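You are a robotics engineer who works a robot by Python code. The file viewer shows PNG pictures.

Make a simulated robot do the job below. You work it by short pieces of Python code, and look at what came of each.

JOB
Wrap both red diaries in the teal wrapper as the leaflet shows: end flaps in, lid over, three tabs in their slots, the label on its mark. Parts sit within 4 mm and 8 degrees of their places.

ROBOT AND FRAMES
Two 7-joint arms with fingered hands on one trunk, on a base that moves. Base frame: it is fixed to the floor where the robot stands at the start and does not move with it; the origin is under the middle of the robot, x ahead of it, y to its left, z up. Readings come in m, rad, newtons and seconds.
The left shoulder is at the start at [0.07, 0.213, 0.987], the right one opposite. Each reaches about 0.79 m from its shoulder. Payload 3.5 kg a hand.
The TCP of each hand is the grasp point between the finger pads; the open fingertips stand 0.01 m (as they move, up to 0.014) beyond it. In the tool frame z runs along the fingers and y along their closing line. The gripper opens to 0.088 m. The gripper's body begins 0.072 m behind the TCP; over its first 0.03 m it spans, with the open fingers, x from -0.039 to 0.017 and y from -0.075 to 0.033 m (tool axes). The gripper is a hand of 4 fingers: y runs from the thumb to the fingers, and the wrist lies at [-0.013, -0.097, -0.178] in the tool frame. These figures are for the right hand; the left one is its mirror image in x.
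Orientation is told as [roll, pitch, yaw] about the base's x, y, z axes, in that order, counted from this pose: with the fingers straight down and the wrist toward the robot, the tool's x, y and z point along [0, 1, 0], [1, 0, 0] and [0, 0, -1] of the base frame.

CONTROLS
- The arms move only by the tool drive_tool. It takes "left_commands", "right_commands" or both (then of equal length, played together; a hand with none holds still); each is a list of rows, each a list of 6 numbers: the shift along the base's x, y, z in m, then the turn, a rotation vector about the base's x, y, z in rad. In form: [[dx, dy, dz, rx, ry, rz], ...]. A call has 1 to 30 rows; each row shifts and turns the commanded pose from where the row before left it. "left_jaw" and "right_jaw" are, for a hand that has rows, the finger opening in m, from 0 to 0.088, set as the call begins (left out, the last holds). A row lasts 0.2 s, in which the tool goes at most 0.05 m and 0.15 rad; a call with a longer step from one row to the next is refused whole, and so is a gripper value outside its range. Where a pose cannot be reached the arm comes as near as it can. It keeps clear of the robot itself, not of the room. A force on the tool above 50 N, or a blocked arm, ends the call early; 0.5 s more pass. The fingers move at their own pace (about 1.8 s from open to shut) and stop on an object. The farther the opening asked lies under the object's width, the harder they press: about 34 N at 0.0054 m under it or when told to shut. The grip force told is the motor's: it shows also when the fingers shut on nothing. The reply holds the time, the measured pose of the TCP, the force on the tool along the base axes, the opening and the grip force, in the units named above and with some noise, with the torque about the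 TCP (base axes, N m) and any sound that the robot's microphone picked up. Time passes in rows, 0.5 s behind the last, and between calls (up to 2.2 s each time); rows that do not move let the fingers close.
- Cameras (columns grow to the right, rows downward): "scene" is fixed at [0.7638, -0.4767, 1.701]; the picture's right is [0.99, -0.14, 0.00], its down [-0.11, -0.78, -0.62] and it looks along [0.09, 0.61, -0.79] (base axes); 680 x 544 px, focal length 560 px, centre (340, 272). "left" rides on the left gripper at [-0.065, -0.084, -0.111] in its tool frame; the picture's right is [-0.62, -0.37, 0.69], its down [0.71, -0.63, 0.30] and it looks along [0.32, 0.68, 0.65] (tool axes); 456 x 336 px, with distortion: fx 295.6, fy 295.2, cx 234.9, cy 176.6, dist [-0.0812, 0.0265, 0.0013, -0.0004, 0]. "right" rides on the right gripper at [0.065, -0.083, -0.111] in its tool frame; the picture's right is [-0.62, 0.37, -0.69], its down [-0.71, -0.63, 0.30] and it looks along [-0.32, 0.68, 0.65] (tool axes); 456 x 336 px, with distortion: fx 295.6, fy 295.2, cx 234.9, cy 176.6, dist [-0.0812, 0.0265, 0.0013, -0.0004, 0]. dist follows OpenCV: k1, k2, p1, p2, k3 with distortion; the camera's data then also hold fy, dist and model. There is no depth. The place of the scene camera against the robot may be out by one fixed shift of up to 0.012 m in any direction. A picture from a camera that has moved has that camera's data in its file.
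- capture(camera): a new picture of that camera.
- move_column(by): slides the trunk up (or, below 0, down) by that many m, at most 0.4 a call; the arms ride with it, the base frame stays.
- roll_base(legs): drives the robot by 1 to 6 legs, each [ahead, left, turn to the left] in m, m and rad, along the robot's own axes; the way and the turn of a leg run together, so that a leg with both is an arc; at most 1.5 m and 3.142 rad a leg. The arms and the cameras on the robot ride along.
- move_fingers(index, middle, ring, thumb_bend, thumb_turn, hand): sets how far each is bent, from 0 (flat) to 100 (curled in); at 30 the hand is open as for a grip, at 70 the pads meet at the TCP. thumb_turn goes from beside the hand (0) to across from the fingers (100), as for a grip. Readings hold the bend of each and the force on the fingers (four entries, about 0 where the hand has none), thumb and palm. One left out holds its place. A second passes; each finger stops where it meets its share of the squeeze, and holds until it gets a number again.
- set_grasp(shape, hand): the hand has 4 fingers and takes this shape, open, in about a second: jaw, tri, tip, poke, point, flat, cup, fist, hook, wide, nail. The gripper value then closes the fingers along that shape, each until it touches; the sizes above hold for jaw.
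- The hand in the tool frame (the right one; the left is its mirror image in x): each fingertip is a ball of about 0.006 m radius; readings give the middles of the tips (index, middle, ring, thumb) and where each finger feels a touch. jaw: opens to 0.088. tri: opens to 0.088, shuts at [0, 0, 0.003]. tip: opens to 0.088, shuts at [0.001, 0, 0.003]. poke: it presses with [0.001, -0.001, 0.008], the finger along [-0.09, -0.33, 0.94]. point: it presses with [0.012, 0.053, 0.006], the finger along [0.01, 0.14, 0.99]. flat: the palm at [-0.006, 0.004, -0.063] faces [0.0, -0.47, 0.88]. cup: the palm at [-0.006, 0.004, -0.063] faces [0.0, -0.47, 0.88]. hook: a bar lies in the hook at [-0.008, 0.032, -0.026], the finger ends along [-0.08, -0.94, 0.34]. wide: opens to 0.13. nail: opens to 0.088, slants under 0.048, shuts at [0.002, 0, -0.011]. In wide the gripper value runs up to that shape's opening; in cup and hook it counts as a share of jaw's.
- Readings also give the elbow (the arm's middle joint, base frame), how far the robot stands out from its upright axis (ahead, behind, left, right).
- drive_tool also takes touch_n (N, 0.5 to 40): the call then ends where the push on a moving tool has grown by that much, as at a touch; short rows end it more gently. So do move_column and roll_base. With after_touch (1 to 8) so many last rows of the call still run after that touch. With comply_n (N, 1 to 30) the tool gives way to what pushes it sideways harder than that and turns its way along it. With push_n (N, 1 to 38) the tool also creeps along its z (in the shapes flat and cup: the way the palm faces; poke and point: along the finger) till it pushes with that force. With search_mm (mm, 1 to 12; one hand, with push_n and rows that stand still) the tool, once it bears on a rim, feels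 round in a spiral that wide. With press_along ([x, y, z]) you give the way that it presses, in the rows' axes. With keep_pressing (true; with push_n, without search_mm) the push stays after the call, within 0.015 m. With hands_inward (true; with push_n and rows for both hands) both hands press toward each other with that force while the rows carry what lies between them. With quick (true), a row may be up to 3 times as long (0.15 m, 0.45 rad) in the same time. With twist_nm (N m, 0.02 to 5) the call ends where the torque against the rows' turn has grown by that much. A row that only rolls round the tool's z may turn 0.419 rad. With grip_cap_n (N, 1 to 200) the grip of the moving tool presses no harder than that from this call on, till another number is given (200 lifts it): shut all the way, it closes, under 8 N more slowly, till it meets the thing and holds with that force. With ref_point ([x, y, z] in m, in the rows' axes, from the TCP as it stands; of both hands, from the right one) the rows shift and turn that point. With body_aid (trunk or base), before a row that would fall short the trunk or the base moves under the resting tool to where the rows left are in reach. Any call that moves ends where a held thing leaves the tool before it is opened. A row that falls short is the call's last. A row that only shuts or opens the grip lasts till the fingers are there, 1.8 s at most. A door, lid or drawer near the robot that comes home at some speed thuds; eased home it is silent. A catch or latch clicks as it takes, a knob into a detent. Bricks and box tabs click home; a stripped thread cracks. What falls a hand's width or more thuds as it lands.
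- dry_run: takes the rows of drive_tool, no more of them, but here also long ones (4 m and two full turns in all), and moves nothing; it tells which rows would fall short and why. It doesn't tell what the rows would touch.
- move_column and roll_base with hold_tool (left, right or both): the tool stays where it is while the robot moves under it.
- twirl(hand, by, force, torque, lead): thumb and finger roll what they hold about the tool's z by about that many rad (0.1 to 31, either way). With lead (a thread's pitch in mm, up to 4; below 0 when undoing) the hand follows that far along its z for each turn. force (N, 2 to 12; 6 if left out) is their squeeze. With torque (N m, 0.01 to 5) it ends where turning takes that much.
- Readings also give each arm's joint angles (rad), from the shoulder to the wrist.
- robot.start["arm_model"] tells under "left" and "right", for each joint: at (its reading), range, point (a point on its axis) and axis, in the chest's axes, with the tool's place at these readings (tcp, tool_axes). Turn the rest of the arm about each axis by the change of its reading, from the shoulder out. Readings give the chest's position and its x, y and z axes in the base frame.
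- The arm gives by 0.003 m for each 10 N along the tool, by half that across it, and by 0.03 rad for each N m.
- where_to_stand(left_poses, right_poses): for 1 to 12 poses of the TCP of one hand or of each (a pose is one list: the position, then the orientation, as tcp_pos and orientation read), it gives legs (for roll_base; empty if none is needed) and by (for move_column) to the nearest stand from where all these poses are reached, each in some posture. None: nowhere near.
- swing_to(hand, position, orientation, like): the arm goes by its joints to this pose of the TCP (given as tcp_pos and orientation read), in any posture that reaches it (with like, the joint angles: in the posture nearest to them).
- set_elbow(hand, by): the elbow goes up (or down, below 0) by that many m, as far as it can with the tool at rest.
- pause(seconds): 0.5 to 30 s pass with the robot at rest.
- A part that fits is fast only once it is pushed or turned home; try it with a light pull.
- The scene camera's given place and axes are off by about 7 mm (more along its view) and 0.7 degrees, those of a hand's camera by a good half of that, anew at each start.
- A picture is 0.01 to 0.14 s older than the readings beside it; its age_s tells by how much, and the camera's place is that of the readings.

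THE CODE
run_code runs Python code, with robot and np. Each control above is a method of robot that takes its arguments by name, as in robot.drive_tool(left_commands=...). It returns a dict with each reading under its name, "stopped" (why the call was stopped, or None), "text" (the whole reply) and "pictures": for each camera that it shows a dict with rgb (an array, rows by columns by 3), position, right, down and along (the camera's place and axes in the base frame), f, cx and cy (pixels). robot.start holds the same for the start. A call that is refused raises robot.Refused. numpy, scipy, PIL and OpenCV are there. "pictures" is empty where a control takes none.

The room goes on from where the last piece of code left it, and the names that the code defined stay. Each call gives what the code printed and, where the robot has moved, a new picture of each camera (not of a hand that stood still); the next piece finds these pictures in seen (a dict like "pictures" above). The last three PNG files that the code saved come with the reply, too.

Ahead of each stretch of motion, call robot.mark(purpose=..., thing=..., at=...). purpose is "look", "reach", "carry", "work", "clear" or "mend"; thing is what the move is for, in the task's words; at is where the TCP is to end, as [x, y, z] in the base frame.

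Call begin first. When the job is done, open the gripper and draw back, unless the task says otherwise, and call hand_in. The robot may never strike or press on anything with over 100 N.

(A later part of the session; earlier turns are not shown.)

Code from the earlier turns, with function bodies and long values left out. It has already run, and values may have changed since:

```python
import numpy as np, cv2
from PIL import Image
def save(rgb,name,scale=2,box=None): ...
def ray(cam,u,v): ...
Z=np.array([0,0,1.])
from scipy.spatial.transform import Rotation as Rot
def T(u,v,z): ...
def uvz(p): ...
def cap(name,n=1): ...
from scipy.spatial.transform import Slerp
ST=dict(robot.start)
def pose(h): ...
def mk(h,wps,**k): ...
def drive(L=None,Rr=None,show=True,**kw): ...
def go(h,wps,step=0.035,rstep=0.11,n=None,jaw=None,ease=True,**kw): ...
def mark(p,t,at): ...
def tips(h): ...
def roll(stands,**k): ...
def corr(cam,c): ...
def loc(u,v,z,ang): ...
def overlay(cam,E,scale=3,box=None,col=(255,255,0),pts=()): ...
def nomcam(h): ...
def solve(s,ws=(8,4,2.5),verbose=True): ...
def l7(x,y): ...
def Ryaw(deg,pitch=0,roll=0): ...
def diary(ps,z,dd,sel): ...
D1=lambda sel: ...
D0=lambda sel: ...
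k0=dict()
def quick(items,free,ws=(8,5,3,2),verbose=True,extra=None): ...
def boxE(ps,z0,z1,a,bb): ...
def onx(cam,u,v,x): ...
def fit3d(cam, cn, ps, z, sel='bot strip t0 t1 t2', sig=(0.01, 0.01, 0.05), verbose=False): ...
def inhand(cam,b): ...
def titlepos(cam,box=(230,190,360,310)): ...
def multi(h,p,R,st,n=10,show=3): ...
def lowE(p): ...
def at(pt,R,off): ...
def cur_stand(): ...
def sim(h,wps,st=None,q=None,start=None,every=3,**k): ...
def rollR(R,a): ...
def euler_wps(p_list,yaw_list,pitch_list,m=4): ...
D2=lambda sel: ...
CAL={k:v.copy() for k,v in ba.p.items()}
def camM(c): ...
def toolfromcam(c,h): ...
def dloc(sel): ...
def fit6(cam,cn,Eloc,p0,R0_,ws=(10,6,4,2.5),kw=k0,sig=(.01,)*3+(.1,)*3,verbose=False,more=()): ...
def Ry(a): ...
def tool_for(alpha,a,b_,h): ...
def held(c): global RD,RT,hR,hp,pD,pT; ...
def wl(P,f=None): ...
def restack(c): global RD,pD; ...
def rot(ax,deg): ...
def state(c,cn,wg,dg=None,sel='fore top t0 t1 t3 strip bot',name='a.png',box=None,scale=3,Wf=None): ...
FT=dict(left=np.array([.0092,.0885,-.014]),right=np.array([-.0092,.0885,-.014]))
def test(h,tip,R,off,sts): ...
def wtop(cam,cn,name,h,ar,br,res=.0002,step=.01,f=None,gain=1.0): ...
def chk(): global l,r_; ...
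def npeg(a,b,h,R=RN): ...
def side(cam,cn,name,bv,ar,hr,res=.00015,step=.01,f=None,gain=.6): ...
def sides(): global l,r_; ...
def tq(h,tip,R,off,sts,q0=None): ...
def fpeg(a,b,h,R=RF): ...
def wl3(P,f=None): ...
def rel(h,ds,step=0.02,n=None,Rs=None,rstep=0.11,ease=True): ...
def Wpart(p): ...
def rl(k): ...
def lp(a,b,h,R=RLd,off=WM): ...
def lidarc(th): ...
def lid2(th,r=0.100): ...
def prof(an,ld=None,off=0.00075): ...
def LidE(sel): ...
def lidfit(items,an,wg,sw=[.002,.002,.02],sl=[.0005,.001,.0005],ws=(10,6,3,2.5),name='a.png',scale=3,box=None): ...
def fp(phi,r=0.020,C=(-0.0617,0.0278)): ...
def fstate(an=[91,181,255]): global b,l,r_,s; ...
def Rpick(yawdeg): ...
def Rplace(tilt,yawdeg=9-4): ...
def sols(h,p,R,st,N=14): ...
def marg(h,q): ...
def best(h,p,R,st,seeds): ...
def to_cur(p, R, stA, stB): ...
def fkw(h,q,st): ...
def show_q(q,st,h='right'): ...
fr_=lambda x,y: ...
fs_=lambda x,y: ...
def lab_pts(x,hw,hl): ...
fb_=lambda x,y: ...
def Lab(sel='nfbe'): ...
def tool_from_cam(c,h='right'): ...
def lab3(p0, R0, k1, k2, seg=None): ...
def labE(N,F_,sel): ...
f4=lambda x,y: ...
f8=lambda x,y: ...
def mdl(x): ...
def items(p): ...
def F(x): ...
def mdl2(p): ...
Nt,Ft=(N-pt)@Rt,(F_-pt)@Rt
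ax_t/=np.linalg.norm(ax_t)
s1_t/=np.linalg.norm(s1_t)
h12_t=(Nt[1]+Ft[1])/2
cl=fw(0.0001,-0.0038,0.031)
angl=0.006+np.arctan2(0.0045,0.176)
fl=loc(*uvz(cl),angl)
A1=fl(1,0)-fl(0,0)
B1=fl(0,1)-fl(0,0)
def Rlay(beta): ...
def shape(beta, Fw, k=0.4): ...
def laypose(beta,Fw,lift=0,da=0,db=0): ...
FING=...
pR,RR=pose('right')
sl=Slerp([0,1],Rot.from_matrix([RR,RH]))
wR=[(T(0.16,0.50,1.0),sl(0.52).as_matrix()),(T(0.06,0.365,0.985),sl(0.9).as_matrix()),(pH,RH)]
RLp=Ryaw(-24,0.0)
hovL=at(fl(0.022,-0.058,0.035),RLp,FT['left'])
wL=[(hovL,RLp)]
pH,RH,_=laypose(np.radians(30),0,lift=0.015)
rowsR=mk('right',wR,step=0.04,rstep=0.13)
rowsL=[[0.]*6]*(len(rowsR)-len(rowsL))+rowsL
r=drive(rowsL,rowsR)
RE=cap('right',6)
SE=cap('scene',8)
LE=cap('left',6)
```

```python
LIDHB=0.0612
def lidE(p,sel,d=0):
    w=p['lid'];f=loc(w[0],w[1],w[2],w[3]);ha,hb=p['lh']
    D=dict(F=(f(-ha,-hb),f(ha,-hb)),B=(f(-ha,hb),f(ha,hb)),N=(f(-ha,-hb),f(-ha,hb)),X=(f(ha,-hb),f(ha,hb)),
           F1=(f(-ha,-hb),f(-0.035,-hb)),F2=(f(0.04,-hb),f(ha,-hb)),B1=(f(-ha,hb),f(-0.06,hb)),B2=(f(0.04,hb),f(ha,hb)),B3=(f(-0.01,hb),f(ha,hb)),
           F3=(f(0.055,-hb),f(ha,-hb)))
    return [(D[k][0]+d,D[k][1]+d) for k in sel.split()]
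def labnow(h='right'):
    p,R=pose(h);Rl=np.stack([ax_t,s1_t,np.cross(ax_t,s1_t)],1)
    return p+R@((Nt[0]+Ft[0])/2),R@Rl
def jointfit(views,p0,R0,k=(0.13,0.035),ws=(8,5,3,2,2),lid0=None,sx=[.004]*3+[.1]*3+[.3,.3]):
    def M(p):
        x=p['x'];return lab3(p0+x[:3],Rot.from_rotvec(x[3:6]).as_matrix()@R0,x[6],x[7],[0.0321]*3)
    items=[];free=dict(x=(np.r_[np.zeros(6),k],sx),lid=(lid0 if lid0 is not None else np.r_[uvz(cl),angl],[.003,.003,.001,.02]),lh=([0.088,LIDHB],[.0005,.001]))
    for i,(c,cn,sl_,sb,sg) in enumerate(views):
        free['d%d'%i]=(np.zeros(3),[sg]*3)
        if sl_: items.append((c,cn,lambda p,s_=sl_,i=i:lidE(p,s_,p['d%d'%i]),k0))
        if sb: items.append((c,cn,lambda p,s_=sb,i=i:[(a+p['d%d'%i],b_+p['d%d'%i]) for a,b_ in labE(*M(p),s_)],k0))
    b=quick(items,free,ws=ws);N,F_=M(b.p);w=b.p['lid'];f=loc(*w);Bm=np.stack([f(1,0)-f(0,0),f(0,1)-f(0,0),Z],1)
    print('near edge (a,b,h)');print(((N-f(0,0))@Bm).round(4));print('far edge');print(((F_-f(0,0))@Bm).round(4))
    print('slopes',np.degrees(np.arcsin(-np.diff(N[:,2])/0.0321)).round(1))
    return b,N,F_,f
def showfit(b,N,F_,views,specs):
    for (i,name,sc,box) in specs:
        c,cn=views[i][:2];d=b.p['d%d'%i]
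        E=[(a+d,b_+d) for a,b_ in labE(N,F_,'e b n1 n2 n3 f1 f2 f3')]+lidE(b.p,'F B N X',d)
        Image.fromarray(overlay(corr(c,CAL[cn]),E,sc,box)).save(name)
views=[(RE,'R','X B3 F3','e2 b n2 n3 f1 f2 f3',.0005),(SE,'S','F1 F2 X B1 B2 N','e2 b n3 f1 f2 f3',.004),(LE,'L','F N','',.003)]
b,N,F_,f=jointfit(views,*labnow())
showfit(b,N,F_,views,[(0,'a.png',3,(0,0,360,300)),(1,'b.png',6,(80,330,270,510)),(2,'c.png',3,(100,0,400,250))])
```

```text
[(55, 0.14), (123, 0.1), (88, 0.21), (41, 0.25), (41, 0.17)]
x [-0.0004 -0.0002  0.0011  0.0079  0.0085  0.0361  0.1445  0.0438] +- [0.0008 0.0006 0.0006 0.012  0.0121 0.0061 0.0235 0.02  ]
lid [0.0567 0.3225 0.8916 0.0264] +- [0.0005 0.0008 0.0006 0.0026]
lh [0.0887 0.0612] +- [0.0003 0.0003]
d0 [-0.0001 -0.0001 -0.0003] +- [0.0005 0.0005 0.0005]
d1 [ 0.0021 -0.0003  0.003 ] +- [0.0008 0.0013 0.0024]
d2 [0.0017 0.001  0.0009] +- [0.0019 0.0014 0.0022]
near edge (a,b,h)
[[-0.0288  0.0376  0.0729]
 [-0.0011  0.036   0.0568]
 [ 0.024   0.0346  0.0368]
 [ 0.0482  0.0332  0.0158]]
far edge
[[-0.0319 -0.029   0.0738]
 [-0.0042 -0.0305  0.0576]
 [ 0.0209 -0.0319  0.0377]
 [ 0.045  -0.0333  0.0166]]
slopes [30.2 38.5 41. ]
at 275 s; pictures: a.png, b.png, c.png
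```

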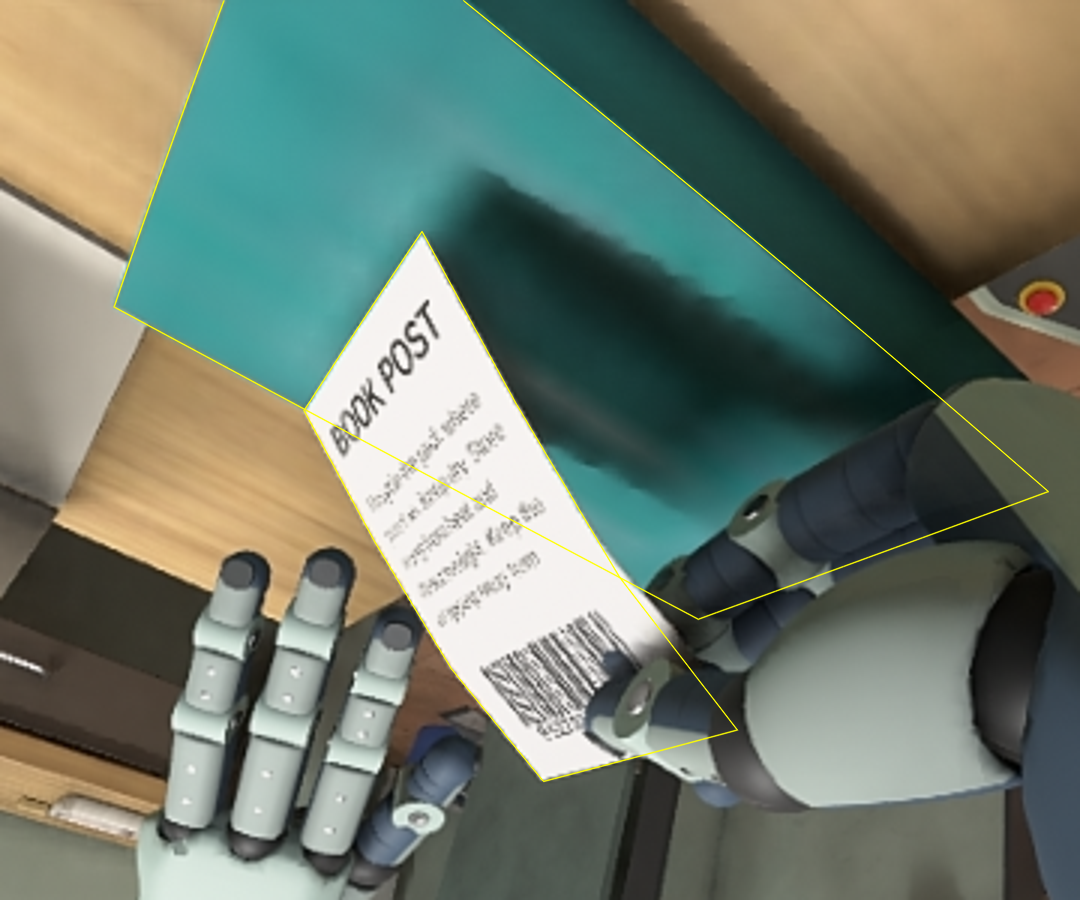

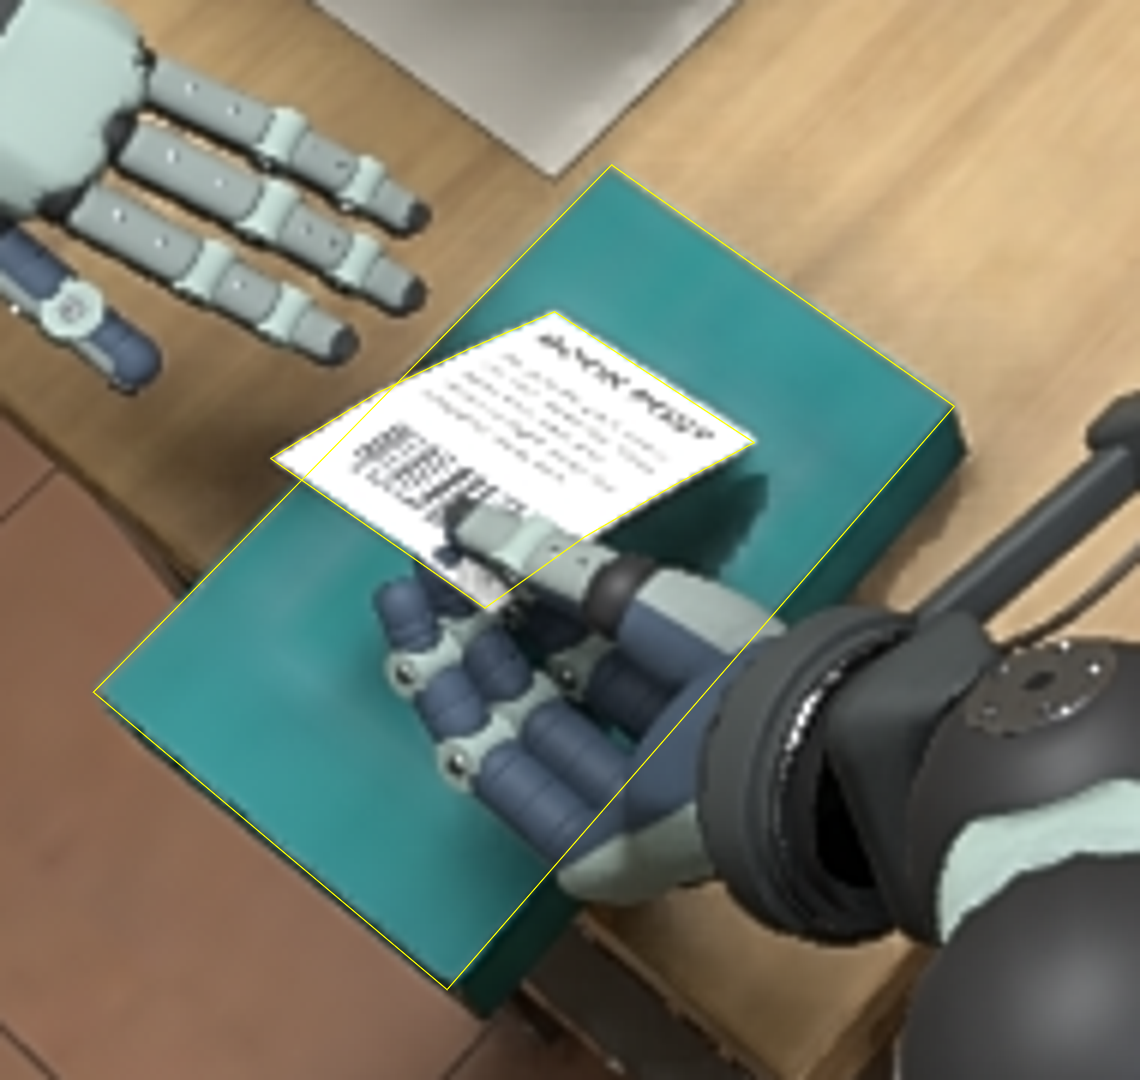

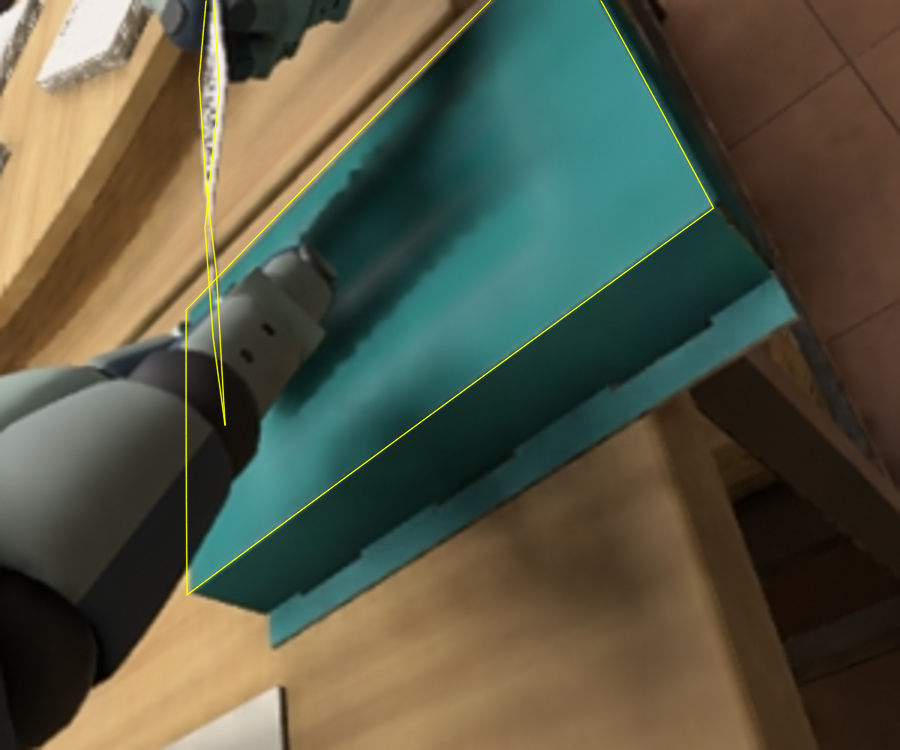

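```python
def relearn(RC_,N,F_,b,f):
    global Nt,Ft,ax_t,s1_t,h12_t,fl,A1,B1,cl,angl
    pt,Rt0=tool_from_cam(RC_);Rt=pose('right')[1];pt=np.array(RC_['position'])-Rt@np.array([0.065,-0.083,-0.111])
    d=b.p['d0'];Nt,Ft=(N+d-pt)@Rt,(F_+d-pt)@Rt
    ax_t=(Ft[0]-Nt[0]);ax_t/=np.linalg.norm(ax_t);s1_t=(Nt[1]-Nt[0]);s1_t/=np.linalg.norm(s1_t);h12_t=(Nt[1]+Ft[1])/2
    cl=f(0,0)+d;angl=b.p['lid'][3];fl=loc(*uvz(cl),angl);A1=fl(1,0)-fl(0,0);B1=fl(0,1)-fl(0,0)
    print('tool from cam',uvz(pt),'reading',uvz(pose('right')[0]),ax_t.round(3),s1_t.round(3),h12_t.round(4))
    return pt,Rt
pt,Rt=relearn(RE,N,F_,b,f)
_shape=shape
def shape(beta,Fw,k=0.36): return _shape(beta,Fw,k)
for be,Fw in[(30,0),(35,1),(45,2.3),(52,3.3),(57,4.0),(58,4.3)]:
    p,R,sl_=laypose(np.radians(be),Fw);print(be,Fw,sl_.round(1),uvz(p).round(4),'finger clearance',((FING@R.T+p)[:,2].min()-0.008-cl[2]).round(4))
p1,R1,_=laypose(np.radians(32),0,lift=0.004,da=-0.0003)
print(uvz(p1),Rot.from_matrix(R1@Rt.T).as_rotvec().round(3))
mark('carry','label',p1)
r=go('right',[(p1,R1)],n=4,start=None) if False else drive(None,mk('right',[(p1,R1)],n=4,start=(pt,Rt)))
RF=cap('right',6);SF=cap('scene',8);LF=cap('left',6)
views=[(RF,'R','X B3 F3','e2 b n2 n3 f1 f2 f3',.0005),(SF,'S','F1 F2 X B1 B2 N','e2 b n3 f1 f2 f3',.004),(LF,'L','F N','',.003)]
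b,N,F_,f=jointfit(views,*labnow())
showfit(b,N,F_,views,[(0,'a.png',3,(0,0,360,300)),(1,'b.png',6,(80,330,270,510))])
```

```text
tool from cam [0.0392 0.3467 0.9592] reading [0.0385 0.3478 0.9587] [-0.082  0.048  0.995] [0.979 0.192 0.071] [0.0173 0.006  0.0214]
30 0 [38.  39.9] [0.039  0.343  0.9424] finger clearance 0.0115
35 1 [34.9 32.8] [0.0366 0.3431 0.9392] finger clearance 0.009
45 2.3 [33.3 25. ] [0.0363 0.3431 0.9371] finger clearance 0.0089
52 3.3 [30.4 16.8] [0.0358 0.3431 0.933 ] finger clearance 0.0067
57 4.0 [28.3 10.8] [0.0358 0.3431 0.9295] finger clearance 0.0049
58 4.3 [26.   6.7] [0.0352 0.3431 0.9263] finger clearance 0.0021
[0.0403 0.343  0.9485] [-0.032  0.012 -0.047]
t 276.5 stopped: None
  right uvz [0.0402 0.3434 0.9464] ori [-1.617, 1.204, -2.468] F [-0.1, -0.1, -0.1] T [0.02, -0.01, 0.0] w 0.0003 gf 4.3 ff [2.7, 2.2, 0.0, 0.0, 4.9, 0.0] q [1.745, 0.745, 1.297, 1.723, 0.522, -0.714, 1.592]
  > right joints allow a turn about the tool's z of: [2.269, -4.014]
[(60, 0.14), (125, 0.09), (88, 0.18), (39, 0.18), (41, 0.23)]
x [-0.001   0.0017  0.0009 -0.0036 -0.0047 -0.0204  0.1464  0.0421] +- [0.0007 0.0006 0.0006 0.0117 0.0126 0.0058 0.0236 0.0199]
lid [0.0575 0.3215 0.8911 0.0256] +- [0.0005 0.0008 0.0006 0.0025]
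lh [0.0887 0.0612] +- [0.0003 0.0003]
d0 [-0.0001  0.0001 -0.0001] +- [0.0005 0.0005 0.0005]
d1 [ 0.002  -0.0013  0.0029] +- [0.0008 0.0013 0.0024]
d2 [ 0.0018 -0.0003  0.0016] +- [0.0019 0.0014 0.0022]
near edge (a,b,h)
[[-0.0293  0.0328  0.0619]
 [-0.0021  0.0334  0.045 ]
 [ 0.0224  0.034   0.0242]
 [ 0.046   0.0346  0.0025]]
far edge
[[-0.0279 -0.0338  0.0616]
 [-0.0007 -0.0331  0.0446]
 [ 0.0238 -0.0325  0.0239]
 [ 0.0474 -0.0319  0.0021]]
slopes [31.9 40.3 42.7]
at 276 s; pictures: scene, right, a.png, b.png
```

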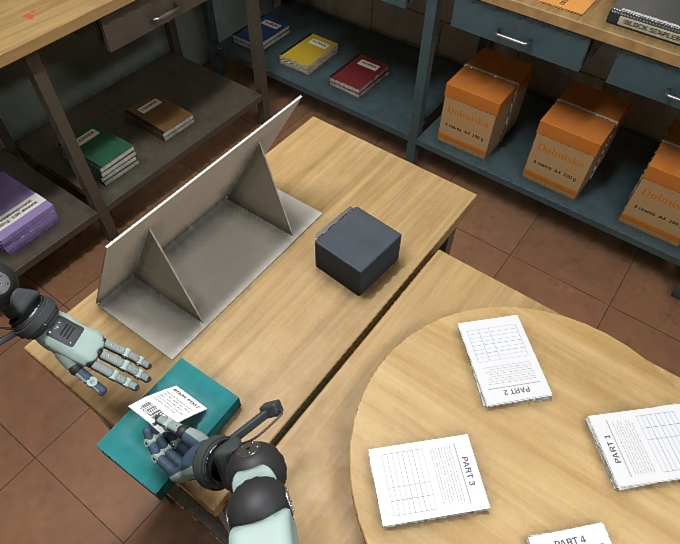

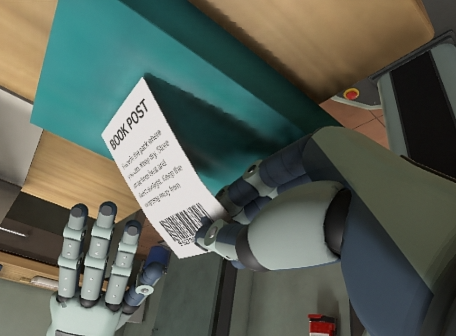

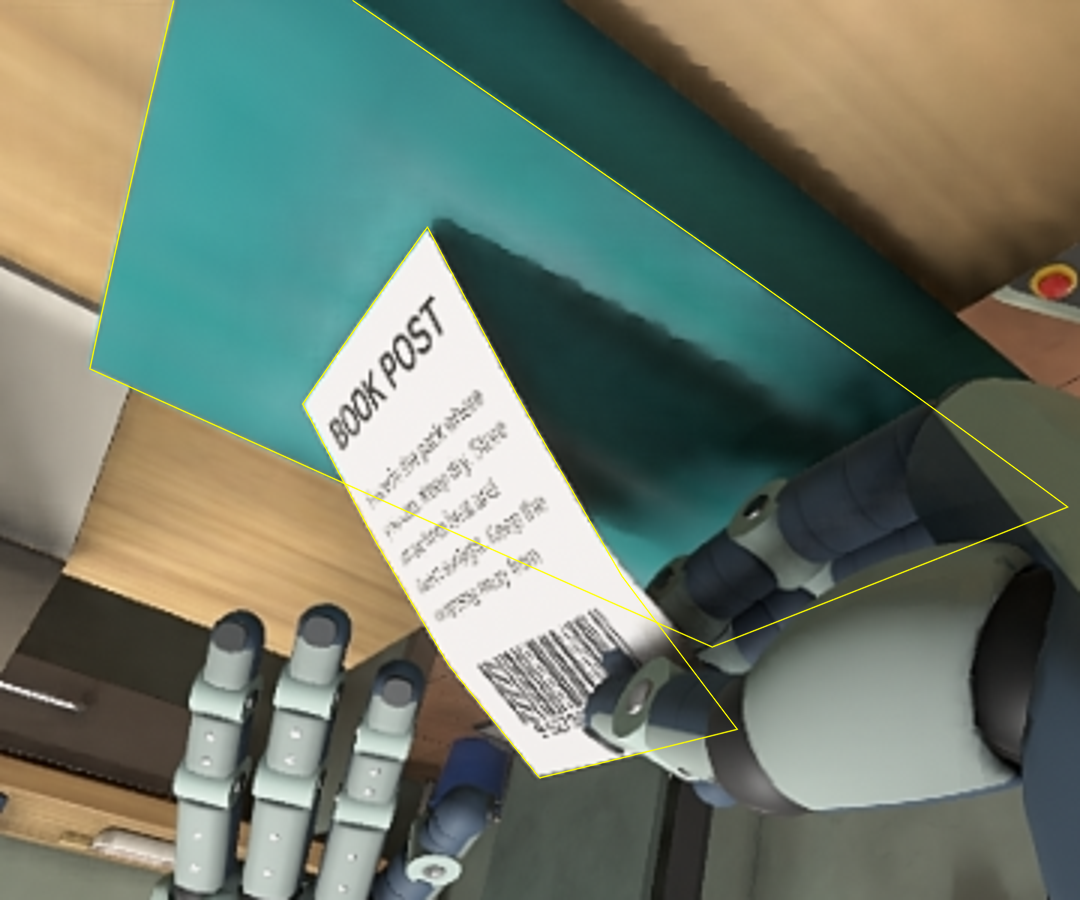

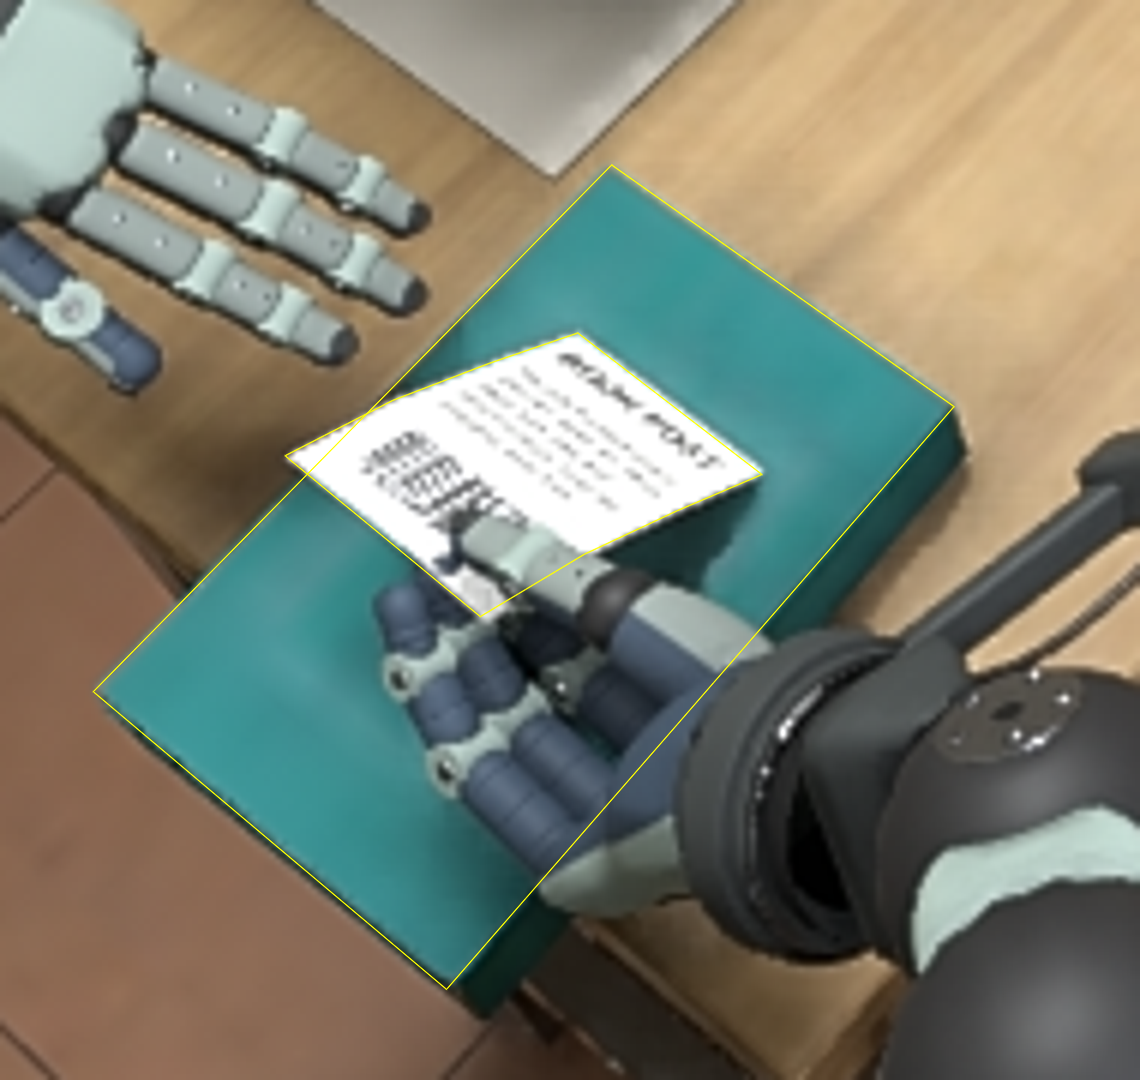

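```python
pt,Rt=relearn(RF,N,F_,b,f)
seq=[(33,0),(37,1),(45,2.2),(51,3.0),(56,3.75)]
wp=[laypose(np.radians(be),Fw,da=-0.0003)[:2] for be,Fw in seq]
for (be,Fw),(p,R) in zip(seq,wp): print(be,np.degrees(shape(np.radians(be),Fw)).round(1),uvz(p).round(4),((FING@R.T+p)[:,2].min()-0.008-cl[2]).round(4))
rows=mk('right',wp,step=0.003,rstep=0.06,start=(pt,Rt));print(len(rows))
mark('work','label',wp[-1][0])
r=drive(None,rows,touch_n=2.5)
print(r['right_fingertips'],r['right_touch'])
RG=cap('right',6);SG=cap('scene',8);LG=cap('left',6)
save(SG['rgb'],'b.png',6,(80,330,270,510));save(RG['rgb'],'a.png',2.5);save(LG['rgb'],'c.png',3,(100,0,400,250))
```

```text
tool from cam [0.0402 0.342  0.9478] reading [0.0402 0.3434 0.9464] [-0.061  0.046  0.997] [0.98  0.191 0.051] [0.018  0.0064 0.0213]
33 [40.7 42.5] [0.042  0.3422 0.9457] 0.0153
37 [36.9 34.9] [0.0389 0.3423 0.9418] 0.0121
45 [34.3 26.6] [0.0377 0.3423 0.9386] 0.0105
51 [32.7 20.8] [0.0376 0.3423 0.9362] 0.0097
56 [30.  13.9] [0.0372 0.3423 0.9322] 0.0073
10
t 279.1 stopped: None
  right uvz [0.0368 0.3418 0.9319] ori [-1.557, 0.781, -2.397] F [-0.4, 0.1, 1.0] T [-0.01, 0.01, 0.0] w 0.0003 gf 4.8 ff [2.7, 2.4, 0.0, 0.1, 5.0, 0.1] q [1.663, 0.634, 1.314, 1.491, 0.593, -1.044, 1.794]
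  > right joints allow a turn about the tool's z of: [1.92, -4.363]
[[0.0038, 0.0066, 0.0028], [-0.0102, 0.0043, 0.0035], [-0.0226, -0.0008, 0.0004], [-0.0003, -0.004, 0.003]] [[0.0049, 0.0022, 0.0033], [-0.0091, -0.001, 0.0031], None, [-0.001, 0.0002, 0.0027]]
at 279 s; pictures: scene, right, b.png, a.png, c.png
```

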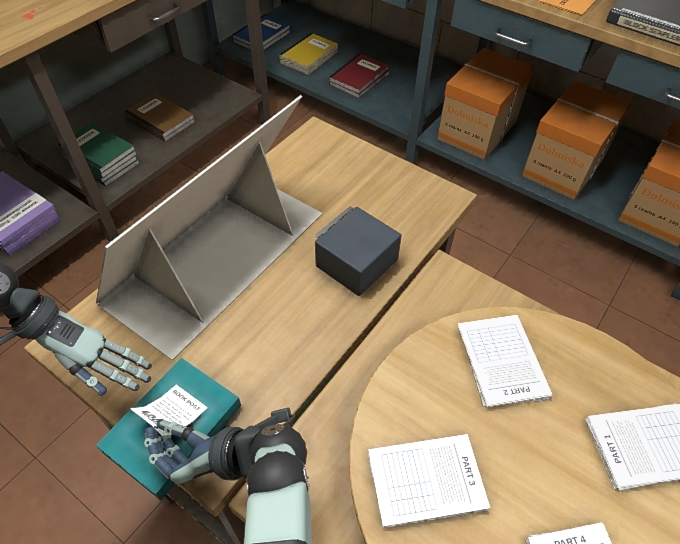

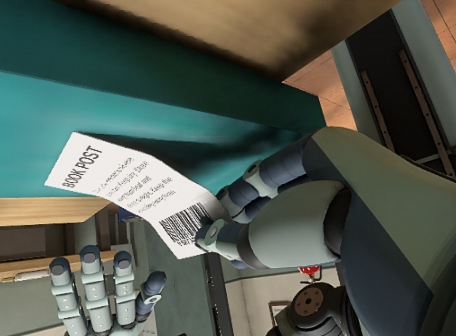

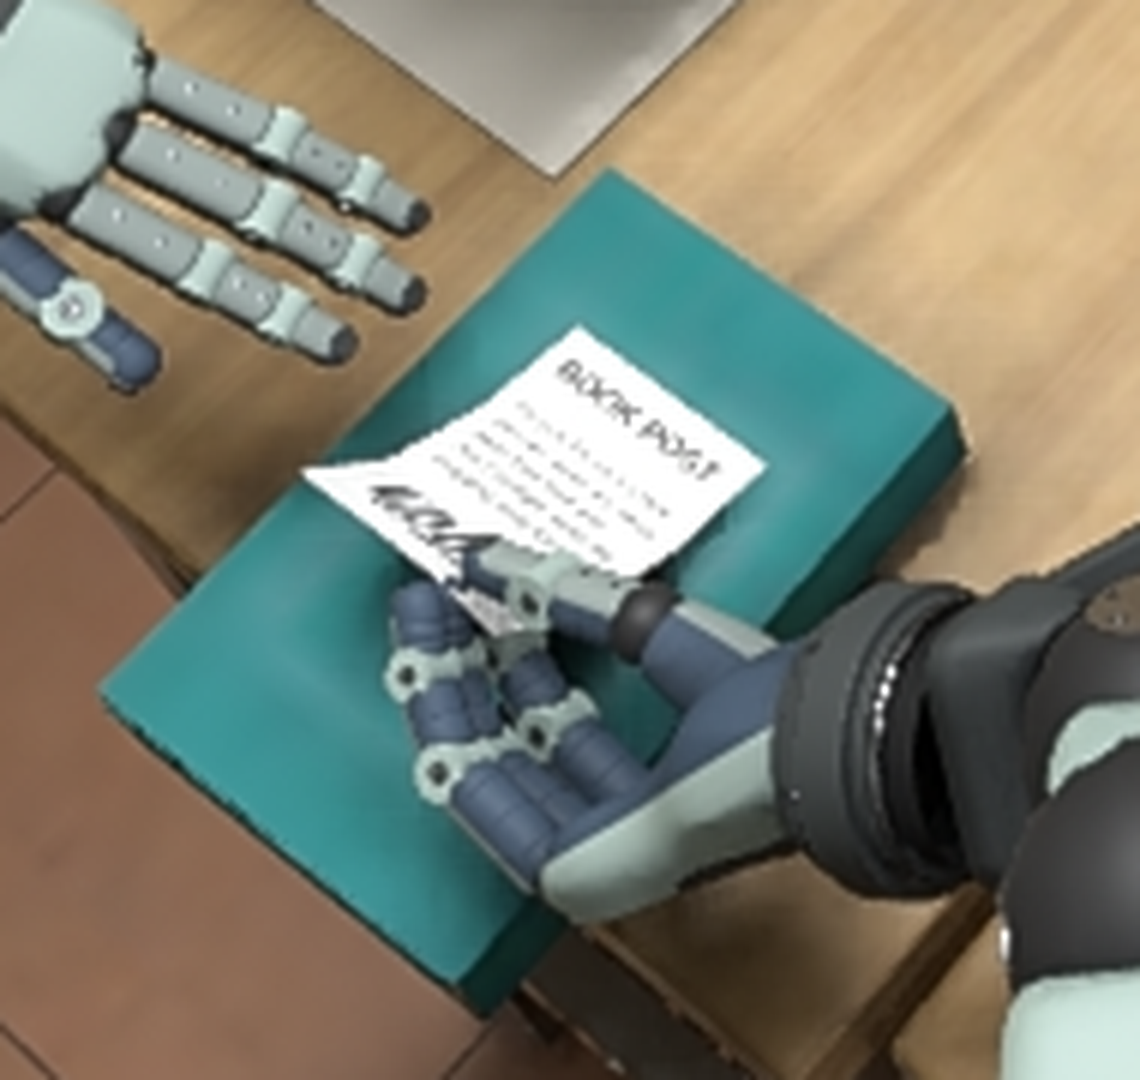

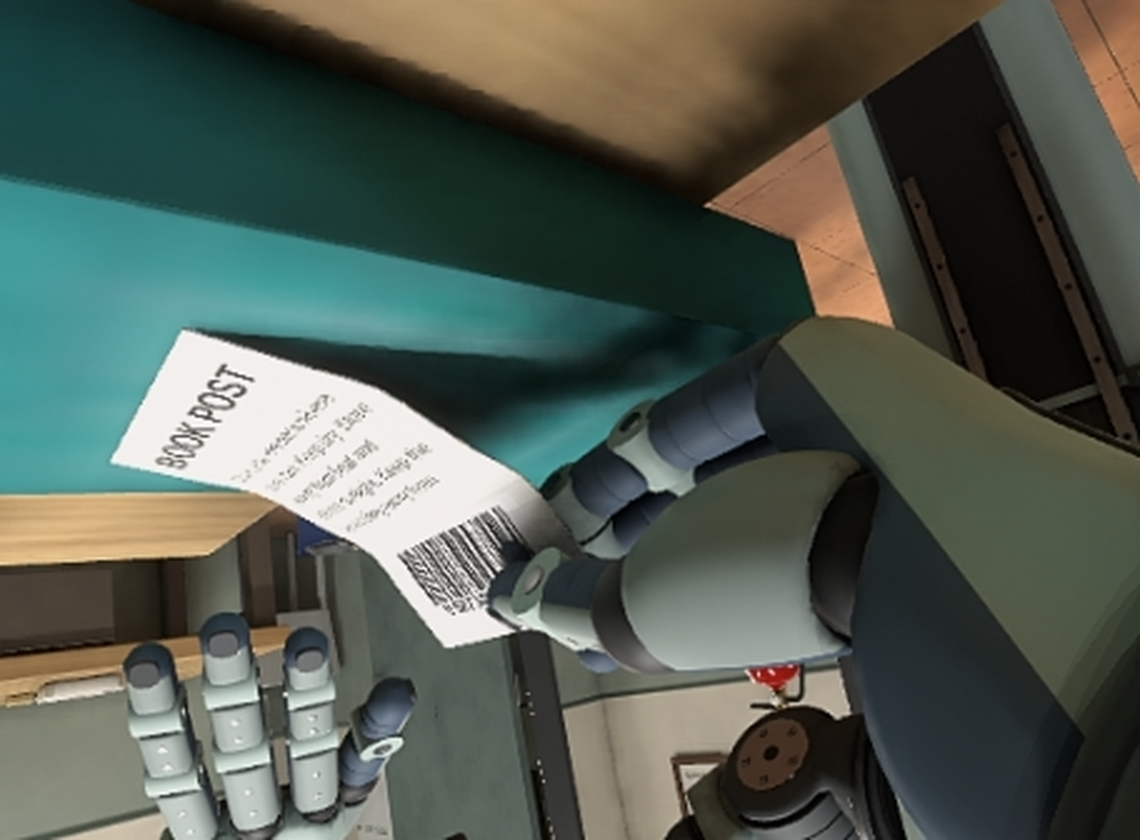

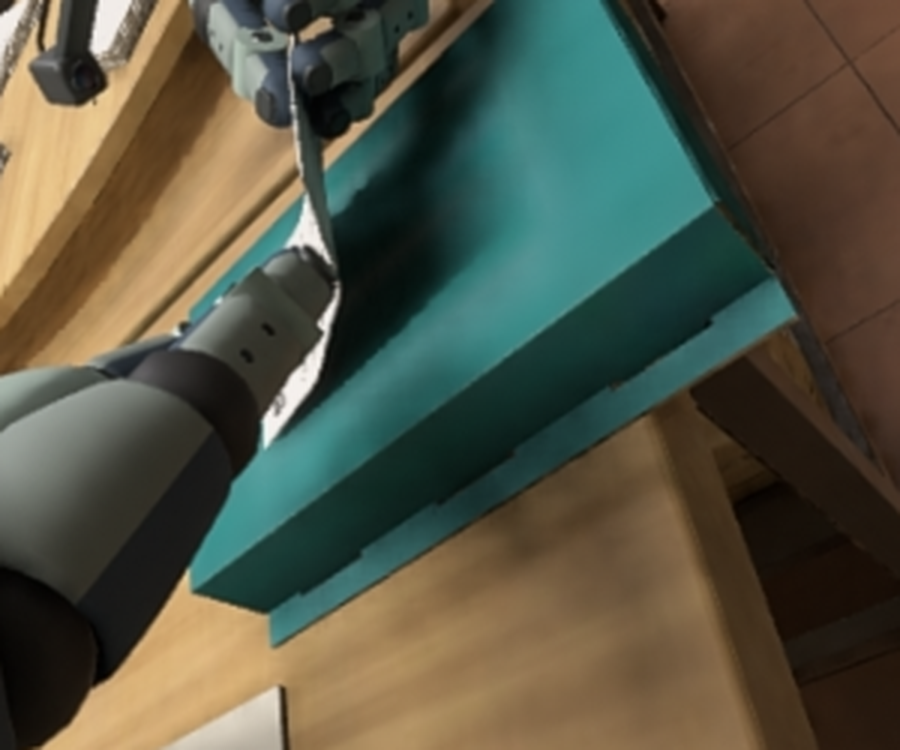

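```python
views=[(RG,'R','B3','e2 b n2 n3 f1 f2 f3',.0005),(SG,'S','F1 F2 X B1 B2 N','e2 b n3 f1 f2 f3',.004),(LG,'L','F N','',.003)]
b,N,F_,f=jointfit(views,*labnow(),k=(-0.45,-0.28))
showfit(b,N,F_,views,[(0,'a.png',3,(0,0,360,300)),(1,'b.png',6,(80,330,270,510)),(2,'c.png',3,(100,0,400,250))])
Bm=np.stack([f(1,0)-f(0,0),f(0,1)-f(0,0),Z],1)
print('left tips',((tips('left')-f(0,0))@Bm).round(4));print('right tips',((tips('right')-f(0,0))@Bm).round(4))
print(ST['left_bend'],ST['left_fingertips'])
```

```text
[(22, 0.24), (129, 0.14), (88, 0.15), (40, 0.19), (41, 0.13)]
x [ 0.0009  0.0012  0.001  -0.0089  0.0137 -0.0165 -0.4582 -0.3155] +- [0.0006 0.0006 0.0005 0.0098 0.0108 0.0047 0.0208 0.0168]
lid [0.0571 0.3219 0.8908 0.0283] +- [0.0007 0.001  0.0007 0.0029]
lh [0.0884 0.0614] +- [0.0003 0.0003]
d0 [-0.0001  0.     -0.0001] +- [0.0005 0.0005 0.0005]
d1 [ 0.002  -0.0008  0.0034] +- [0.001  0.0014 0.0027]
d2 [ 0.0019 -0.0001  0.0016] +- [0.0019 0.0015 0.0022]
near edge (a,b,h)
[[-0.028   0.0319  0.0511]
 [-0.0106  0.0321  0.0242]
 [ 0.0169  0.0325  0.0077]
 [ 0.0482  0.0331  0.0006]]
far edge
[[-0.0268 -0.0347  0.0514]
 [-0.0093 -0.0345  0.0245]
 [ 0.0182 -0.034   0.008 ]
 [ 0.0495 -0.0335  0.0009]]
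slopes [57.1 30.9 12.8]
left tips [[ 0.0017 -0.0563  0.0451]
 [ 0.0218 -0.0556  0.0402]
 [ 0.0364 -0.0686  0.0434]
 [-0.0321 -0.0803  0.0637]]
right tips [[-0.0226  0.0164  0.0337]
 [-0.0308  0.015   0.0452]
 [-0.0361  0.0175  0.0577]
 [-0.018   0.0165  0.0441]]
[0.0, 0.0, 1.0, 70.0, 0.0] [[-0.0101, 0.0822, -0.0217], [0.0087, 0.0895, -0.0167], [0.0267, 0.0821, -0.0198], [-0.034, 0.0484, -0.0403]]
at 279 s; pictures: a.png, b.png, c.png
```

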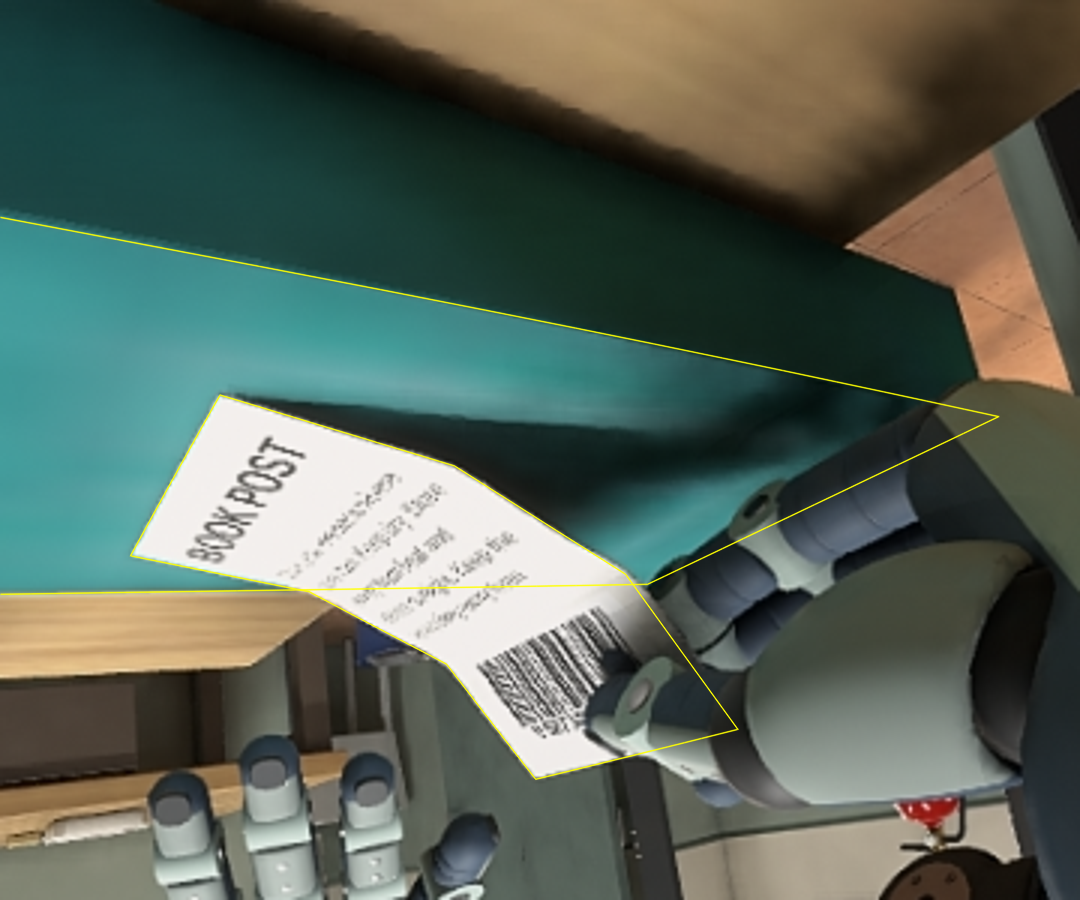

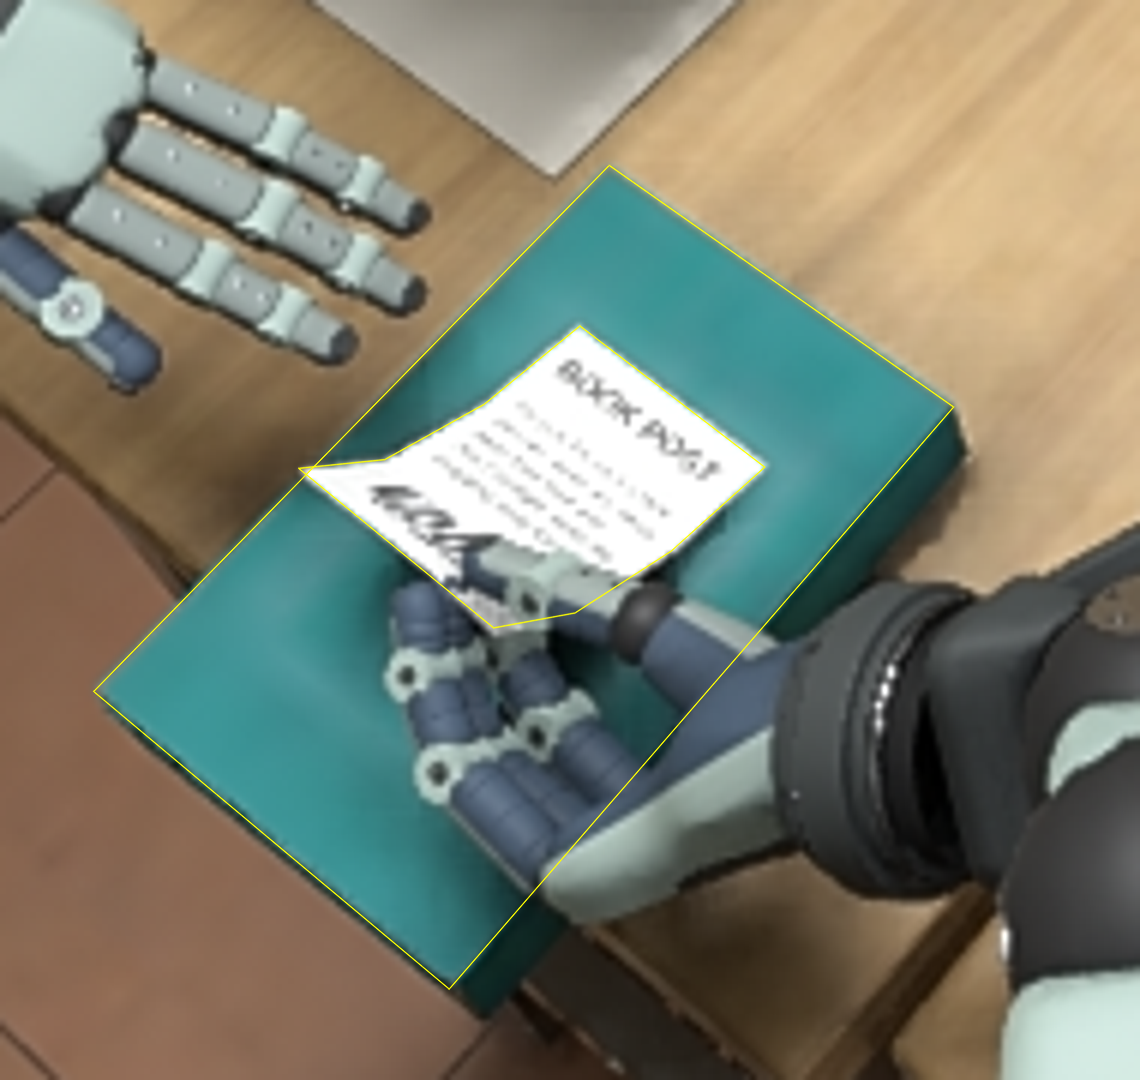

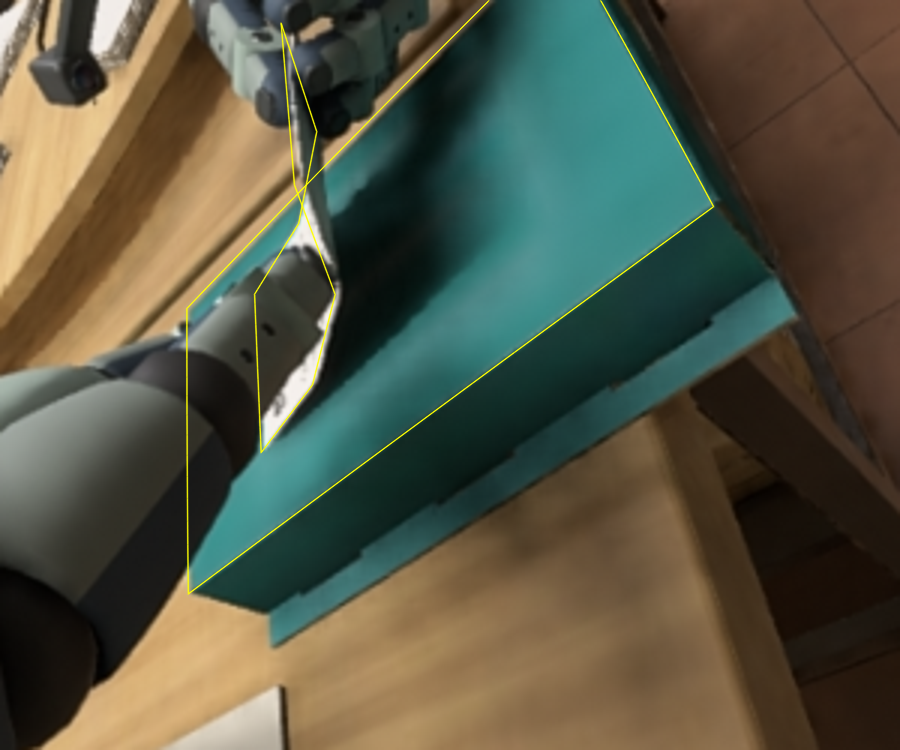

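```python
pt,Rt=relearn(RG,N,F_,b,f)
cSG=corr(SG,CAL['S']);f6=lambda x,y:((x+.5)/6-.5+80,(y+.5)/6-.5+330)
for nm,xy,xs in[('index PIP inner',(537,736),0.0005),('ring PIP outer',(438,773),-0.0315),('ring DIP outer',(405,675),-0.030),('thumb IP',(528,603),-0.007)]:
    o_,d_=ray(cSG,*f6(*xy));o_=(o_-b.p['d1']-pt)@Rt;d_=d_@Rt;print(nm,(o_+d_*(xs-o_[0])/d_[0]).round(4))
def flatpose(beta,alpha,aend):
    R=Rlay(beta);h=fl(aend-0.0321-0.0321*np.cos(alpha),0,0.0321*np.sin(alpha)+0.0006);return h-R@h12_t,R
for be,al in[(58,32),(60,30),(62,28)]:
    p,R=flatpose(np.radians(be),np.radians(al),0.048);print(be,al,uvz(p).round(4),((p-pt)@Bm).round(4),((FING@R.T+p)[:,2].min()-0.008-cl[2]).round(4))
FTL=np.array(ST['left_fingertips'])
RLp=Ryaw(-33,0.0);pinL=at(fl(0.039,-0.017,0.0066),RLp,FTL[1])
print(((FTL@RLp.T+pinL-fl(0,0))@Bm).round(4))
sim('left',[(pinL,RLp)],every=5)
```

```text
tool from cam [0.0381 0.3415 0.9325] reading [0.0368 0.3418 0.9319] [-0.052  0.032  0.998] [0.978 0.206 0.044] [0.0179 0.0066 0.0211]
index PIP inner [ 0.0005  0.0225 -0.0293]
ring PIP outer [-0.0315  0.0213 -0.0297]
ring DIP outer [-0.03    0.0097 -0.0095]
thumb IP [-0.007  -0.0088 -0.0162]
58 32 [0.0374 0.3428 0.9261] [-0.0007  0.0013 -0.0065] 0.0019
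60 30 [0.0375 0.3428 0.9254] [-0.0006  0.0013 -0.0071] 0.0019
62 28 [0.0376 0.3428 0.9247] [-0.0005  0.0013 -0.0078] 0.0019
[[ 0.0192 -0.0208  0.0116]
 [ 0.039  -0.017   0.0066]
 [ 0.0554 -0.0275  0.0097]
 [-0.0104 -0.0497  0.0302]]
0 [ 2.29  0.79  0.74  1.92  0.45 -0.4  -1.5 ] 0.0000 0.000 tcp [0.037 0.185 0.914] j6 [0.01 0.09 1.09] j5 [-0.03  0.06  1.14] elb [-0.19 -0.08  1.22]
2 [ 2.12  0.62  0.76  1.71  0.35 -0.5  -1.61] 0.0000 0.000 tcp [0.068 0.218 0.881] j6 [0.06 0.12 1.06] j5 [0.02 0.09 1.11] elb [-0.14 -0.04  1.2 ]
at 279 s; pictures: none, as the robot has not moved
```

```python
p2,R2=flatpose(np.radians(60),np.radians(30),0.0478)
rowsR=mk('right',[(p2,R2)],n=5,start=(pt,Rt))
pl,Rl=pose('left')
rowsL=mk('left',[(pinL+0.018*Z-0.010*B1,RLp),(pinL+0.007*Z,RLp)],n=7)
mark('work','label',pinL)
r=drive(rowsL,rowsR)
RH_=cap('right',6);SH=cap('scene',8);LH=cap('left',6)
views=[(RH_,'R','B3','e2 b n2 n3 f1 f2',.0005),(SH,'S','F1 X B1 B2 N','e2 b n3 f1',.004),(LH,'L','F N','',.003)]
b,N,F_,f=jointfit(views,*labnow(),k=(-0.58,-0.4))
showfit(b,N,F_,views,[(0,'a.png',3,(0,0,360,300)),(1,'b.png',6,(80,330,270,510)),(2,'c.png',2.5,(0,0,456,336))])
print('left tips',((tips('left')-f(0,0))@Bm).round(4))
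```

```text
t 281.5 stopped: None
  left uvz [0.0684 0.2186 0.8855] ori [-0.007, 0.002, -0.577] F [0.6, 0.3, -0.1] T [0.01, 0.03, 0.0] w 0.0307 gf 0.1 ff [0.0, 0.0, 0.1, 0.1, 0.0, 0.0] q [2.143, 0.623, 0.756, 1.717, 0.354, -0.515, -1.597]
  right uvz [0.037  0.3441 0.9245] ori [-1.546, 0.74, -2.368] F [-0.3, 0.3, 0.4] T [0.0, -0.03, -0.01] w 0.0003 gf 4.7 ff [2.5, 2.4, 0.0, 0.0, 4.9, 0.0] q [1.658, 0.606, 1.29, 1.443, 0.604, -1.098, 1.789]
  > left joints allow a turn about the tool's z of: [2.443, -2.967]
  > right joints allow a turn about the tool's z of: [1.92, -4.189]
[(21, 0.16), (108, 0.15), (77, 0.16), (29, 0.14), (31, 0.09)]
x [ 0.0001  0.0008  0.0005  0.0016  0.006  -0.0094 -0.6036 -0.3825] +- [0.0007 0.0006 0.0005 0.01   0.0109 0.0049 0.0212 0.0177]
lid [0.0565 0.3221 0.8906 0.0304] +- [0.0007 0.0011 0.0006 0.0032]
lh [0.0885 0.0615] +- [0.0003 0.0004]
d0 [-0.0001  0.     -0.0001] +- [0.0005 0.0005 0.0005]
d1 [ 0.0023 -0.0004  0.0038] +- [0.001  0.0014 0.0028]
d2 [ 0.0014 -0.      0.0009] +- [0.0016 0.0019 0.0022]
near edge (a,b,h)
[[-0.0277  0.034   0.0439]
 [-0.0115  0.034   0.0162]
 [ 0.0176  0.0342  0.0026]
 [ 0.0497  0.0345  0.0008]]
far edge
[[-0.027  -0.0326  0.0441]
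 [-0.0108 -0.0326  0.0164]
 [ 0.0182 -0.0324  0.0028]
 [ 0.0503 -0.0321  0.0011]]
slopes [59.6 25.1  3.2]
left tips [[ 0.0198 -0.0204  0.0165]
 [ 0.0395 -0.0166  0.0113]
 [ 0.0559 -0.0271  0.0143]
 [-0.0097 -0.0494  0.0353]]
at 282 s; pictures: scene, right, left, a.png, b.png, c.png
```

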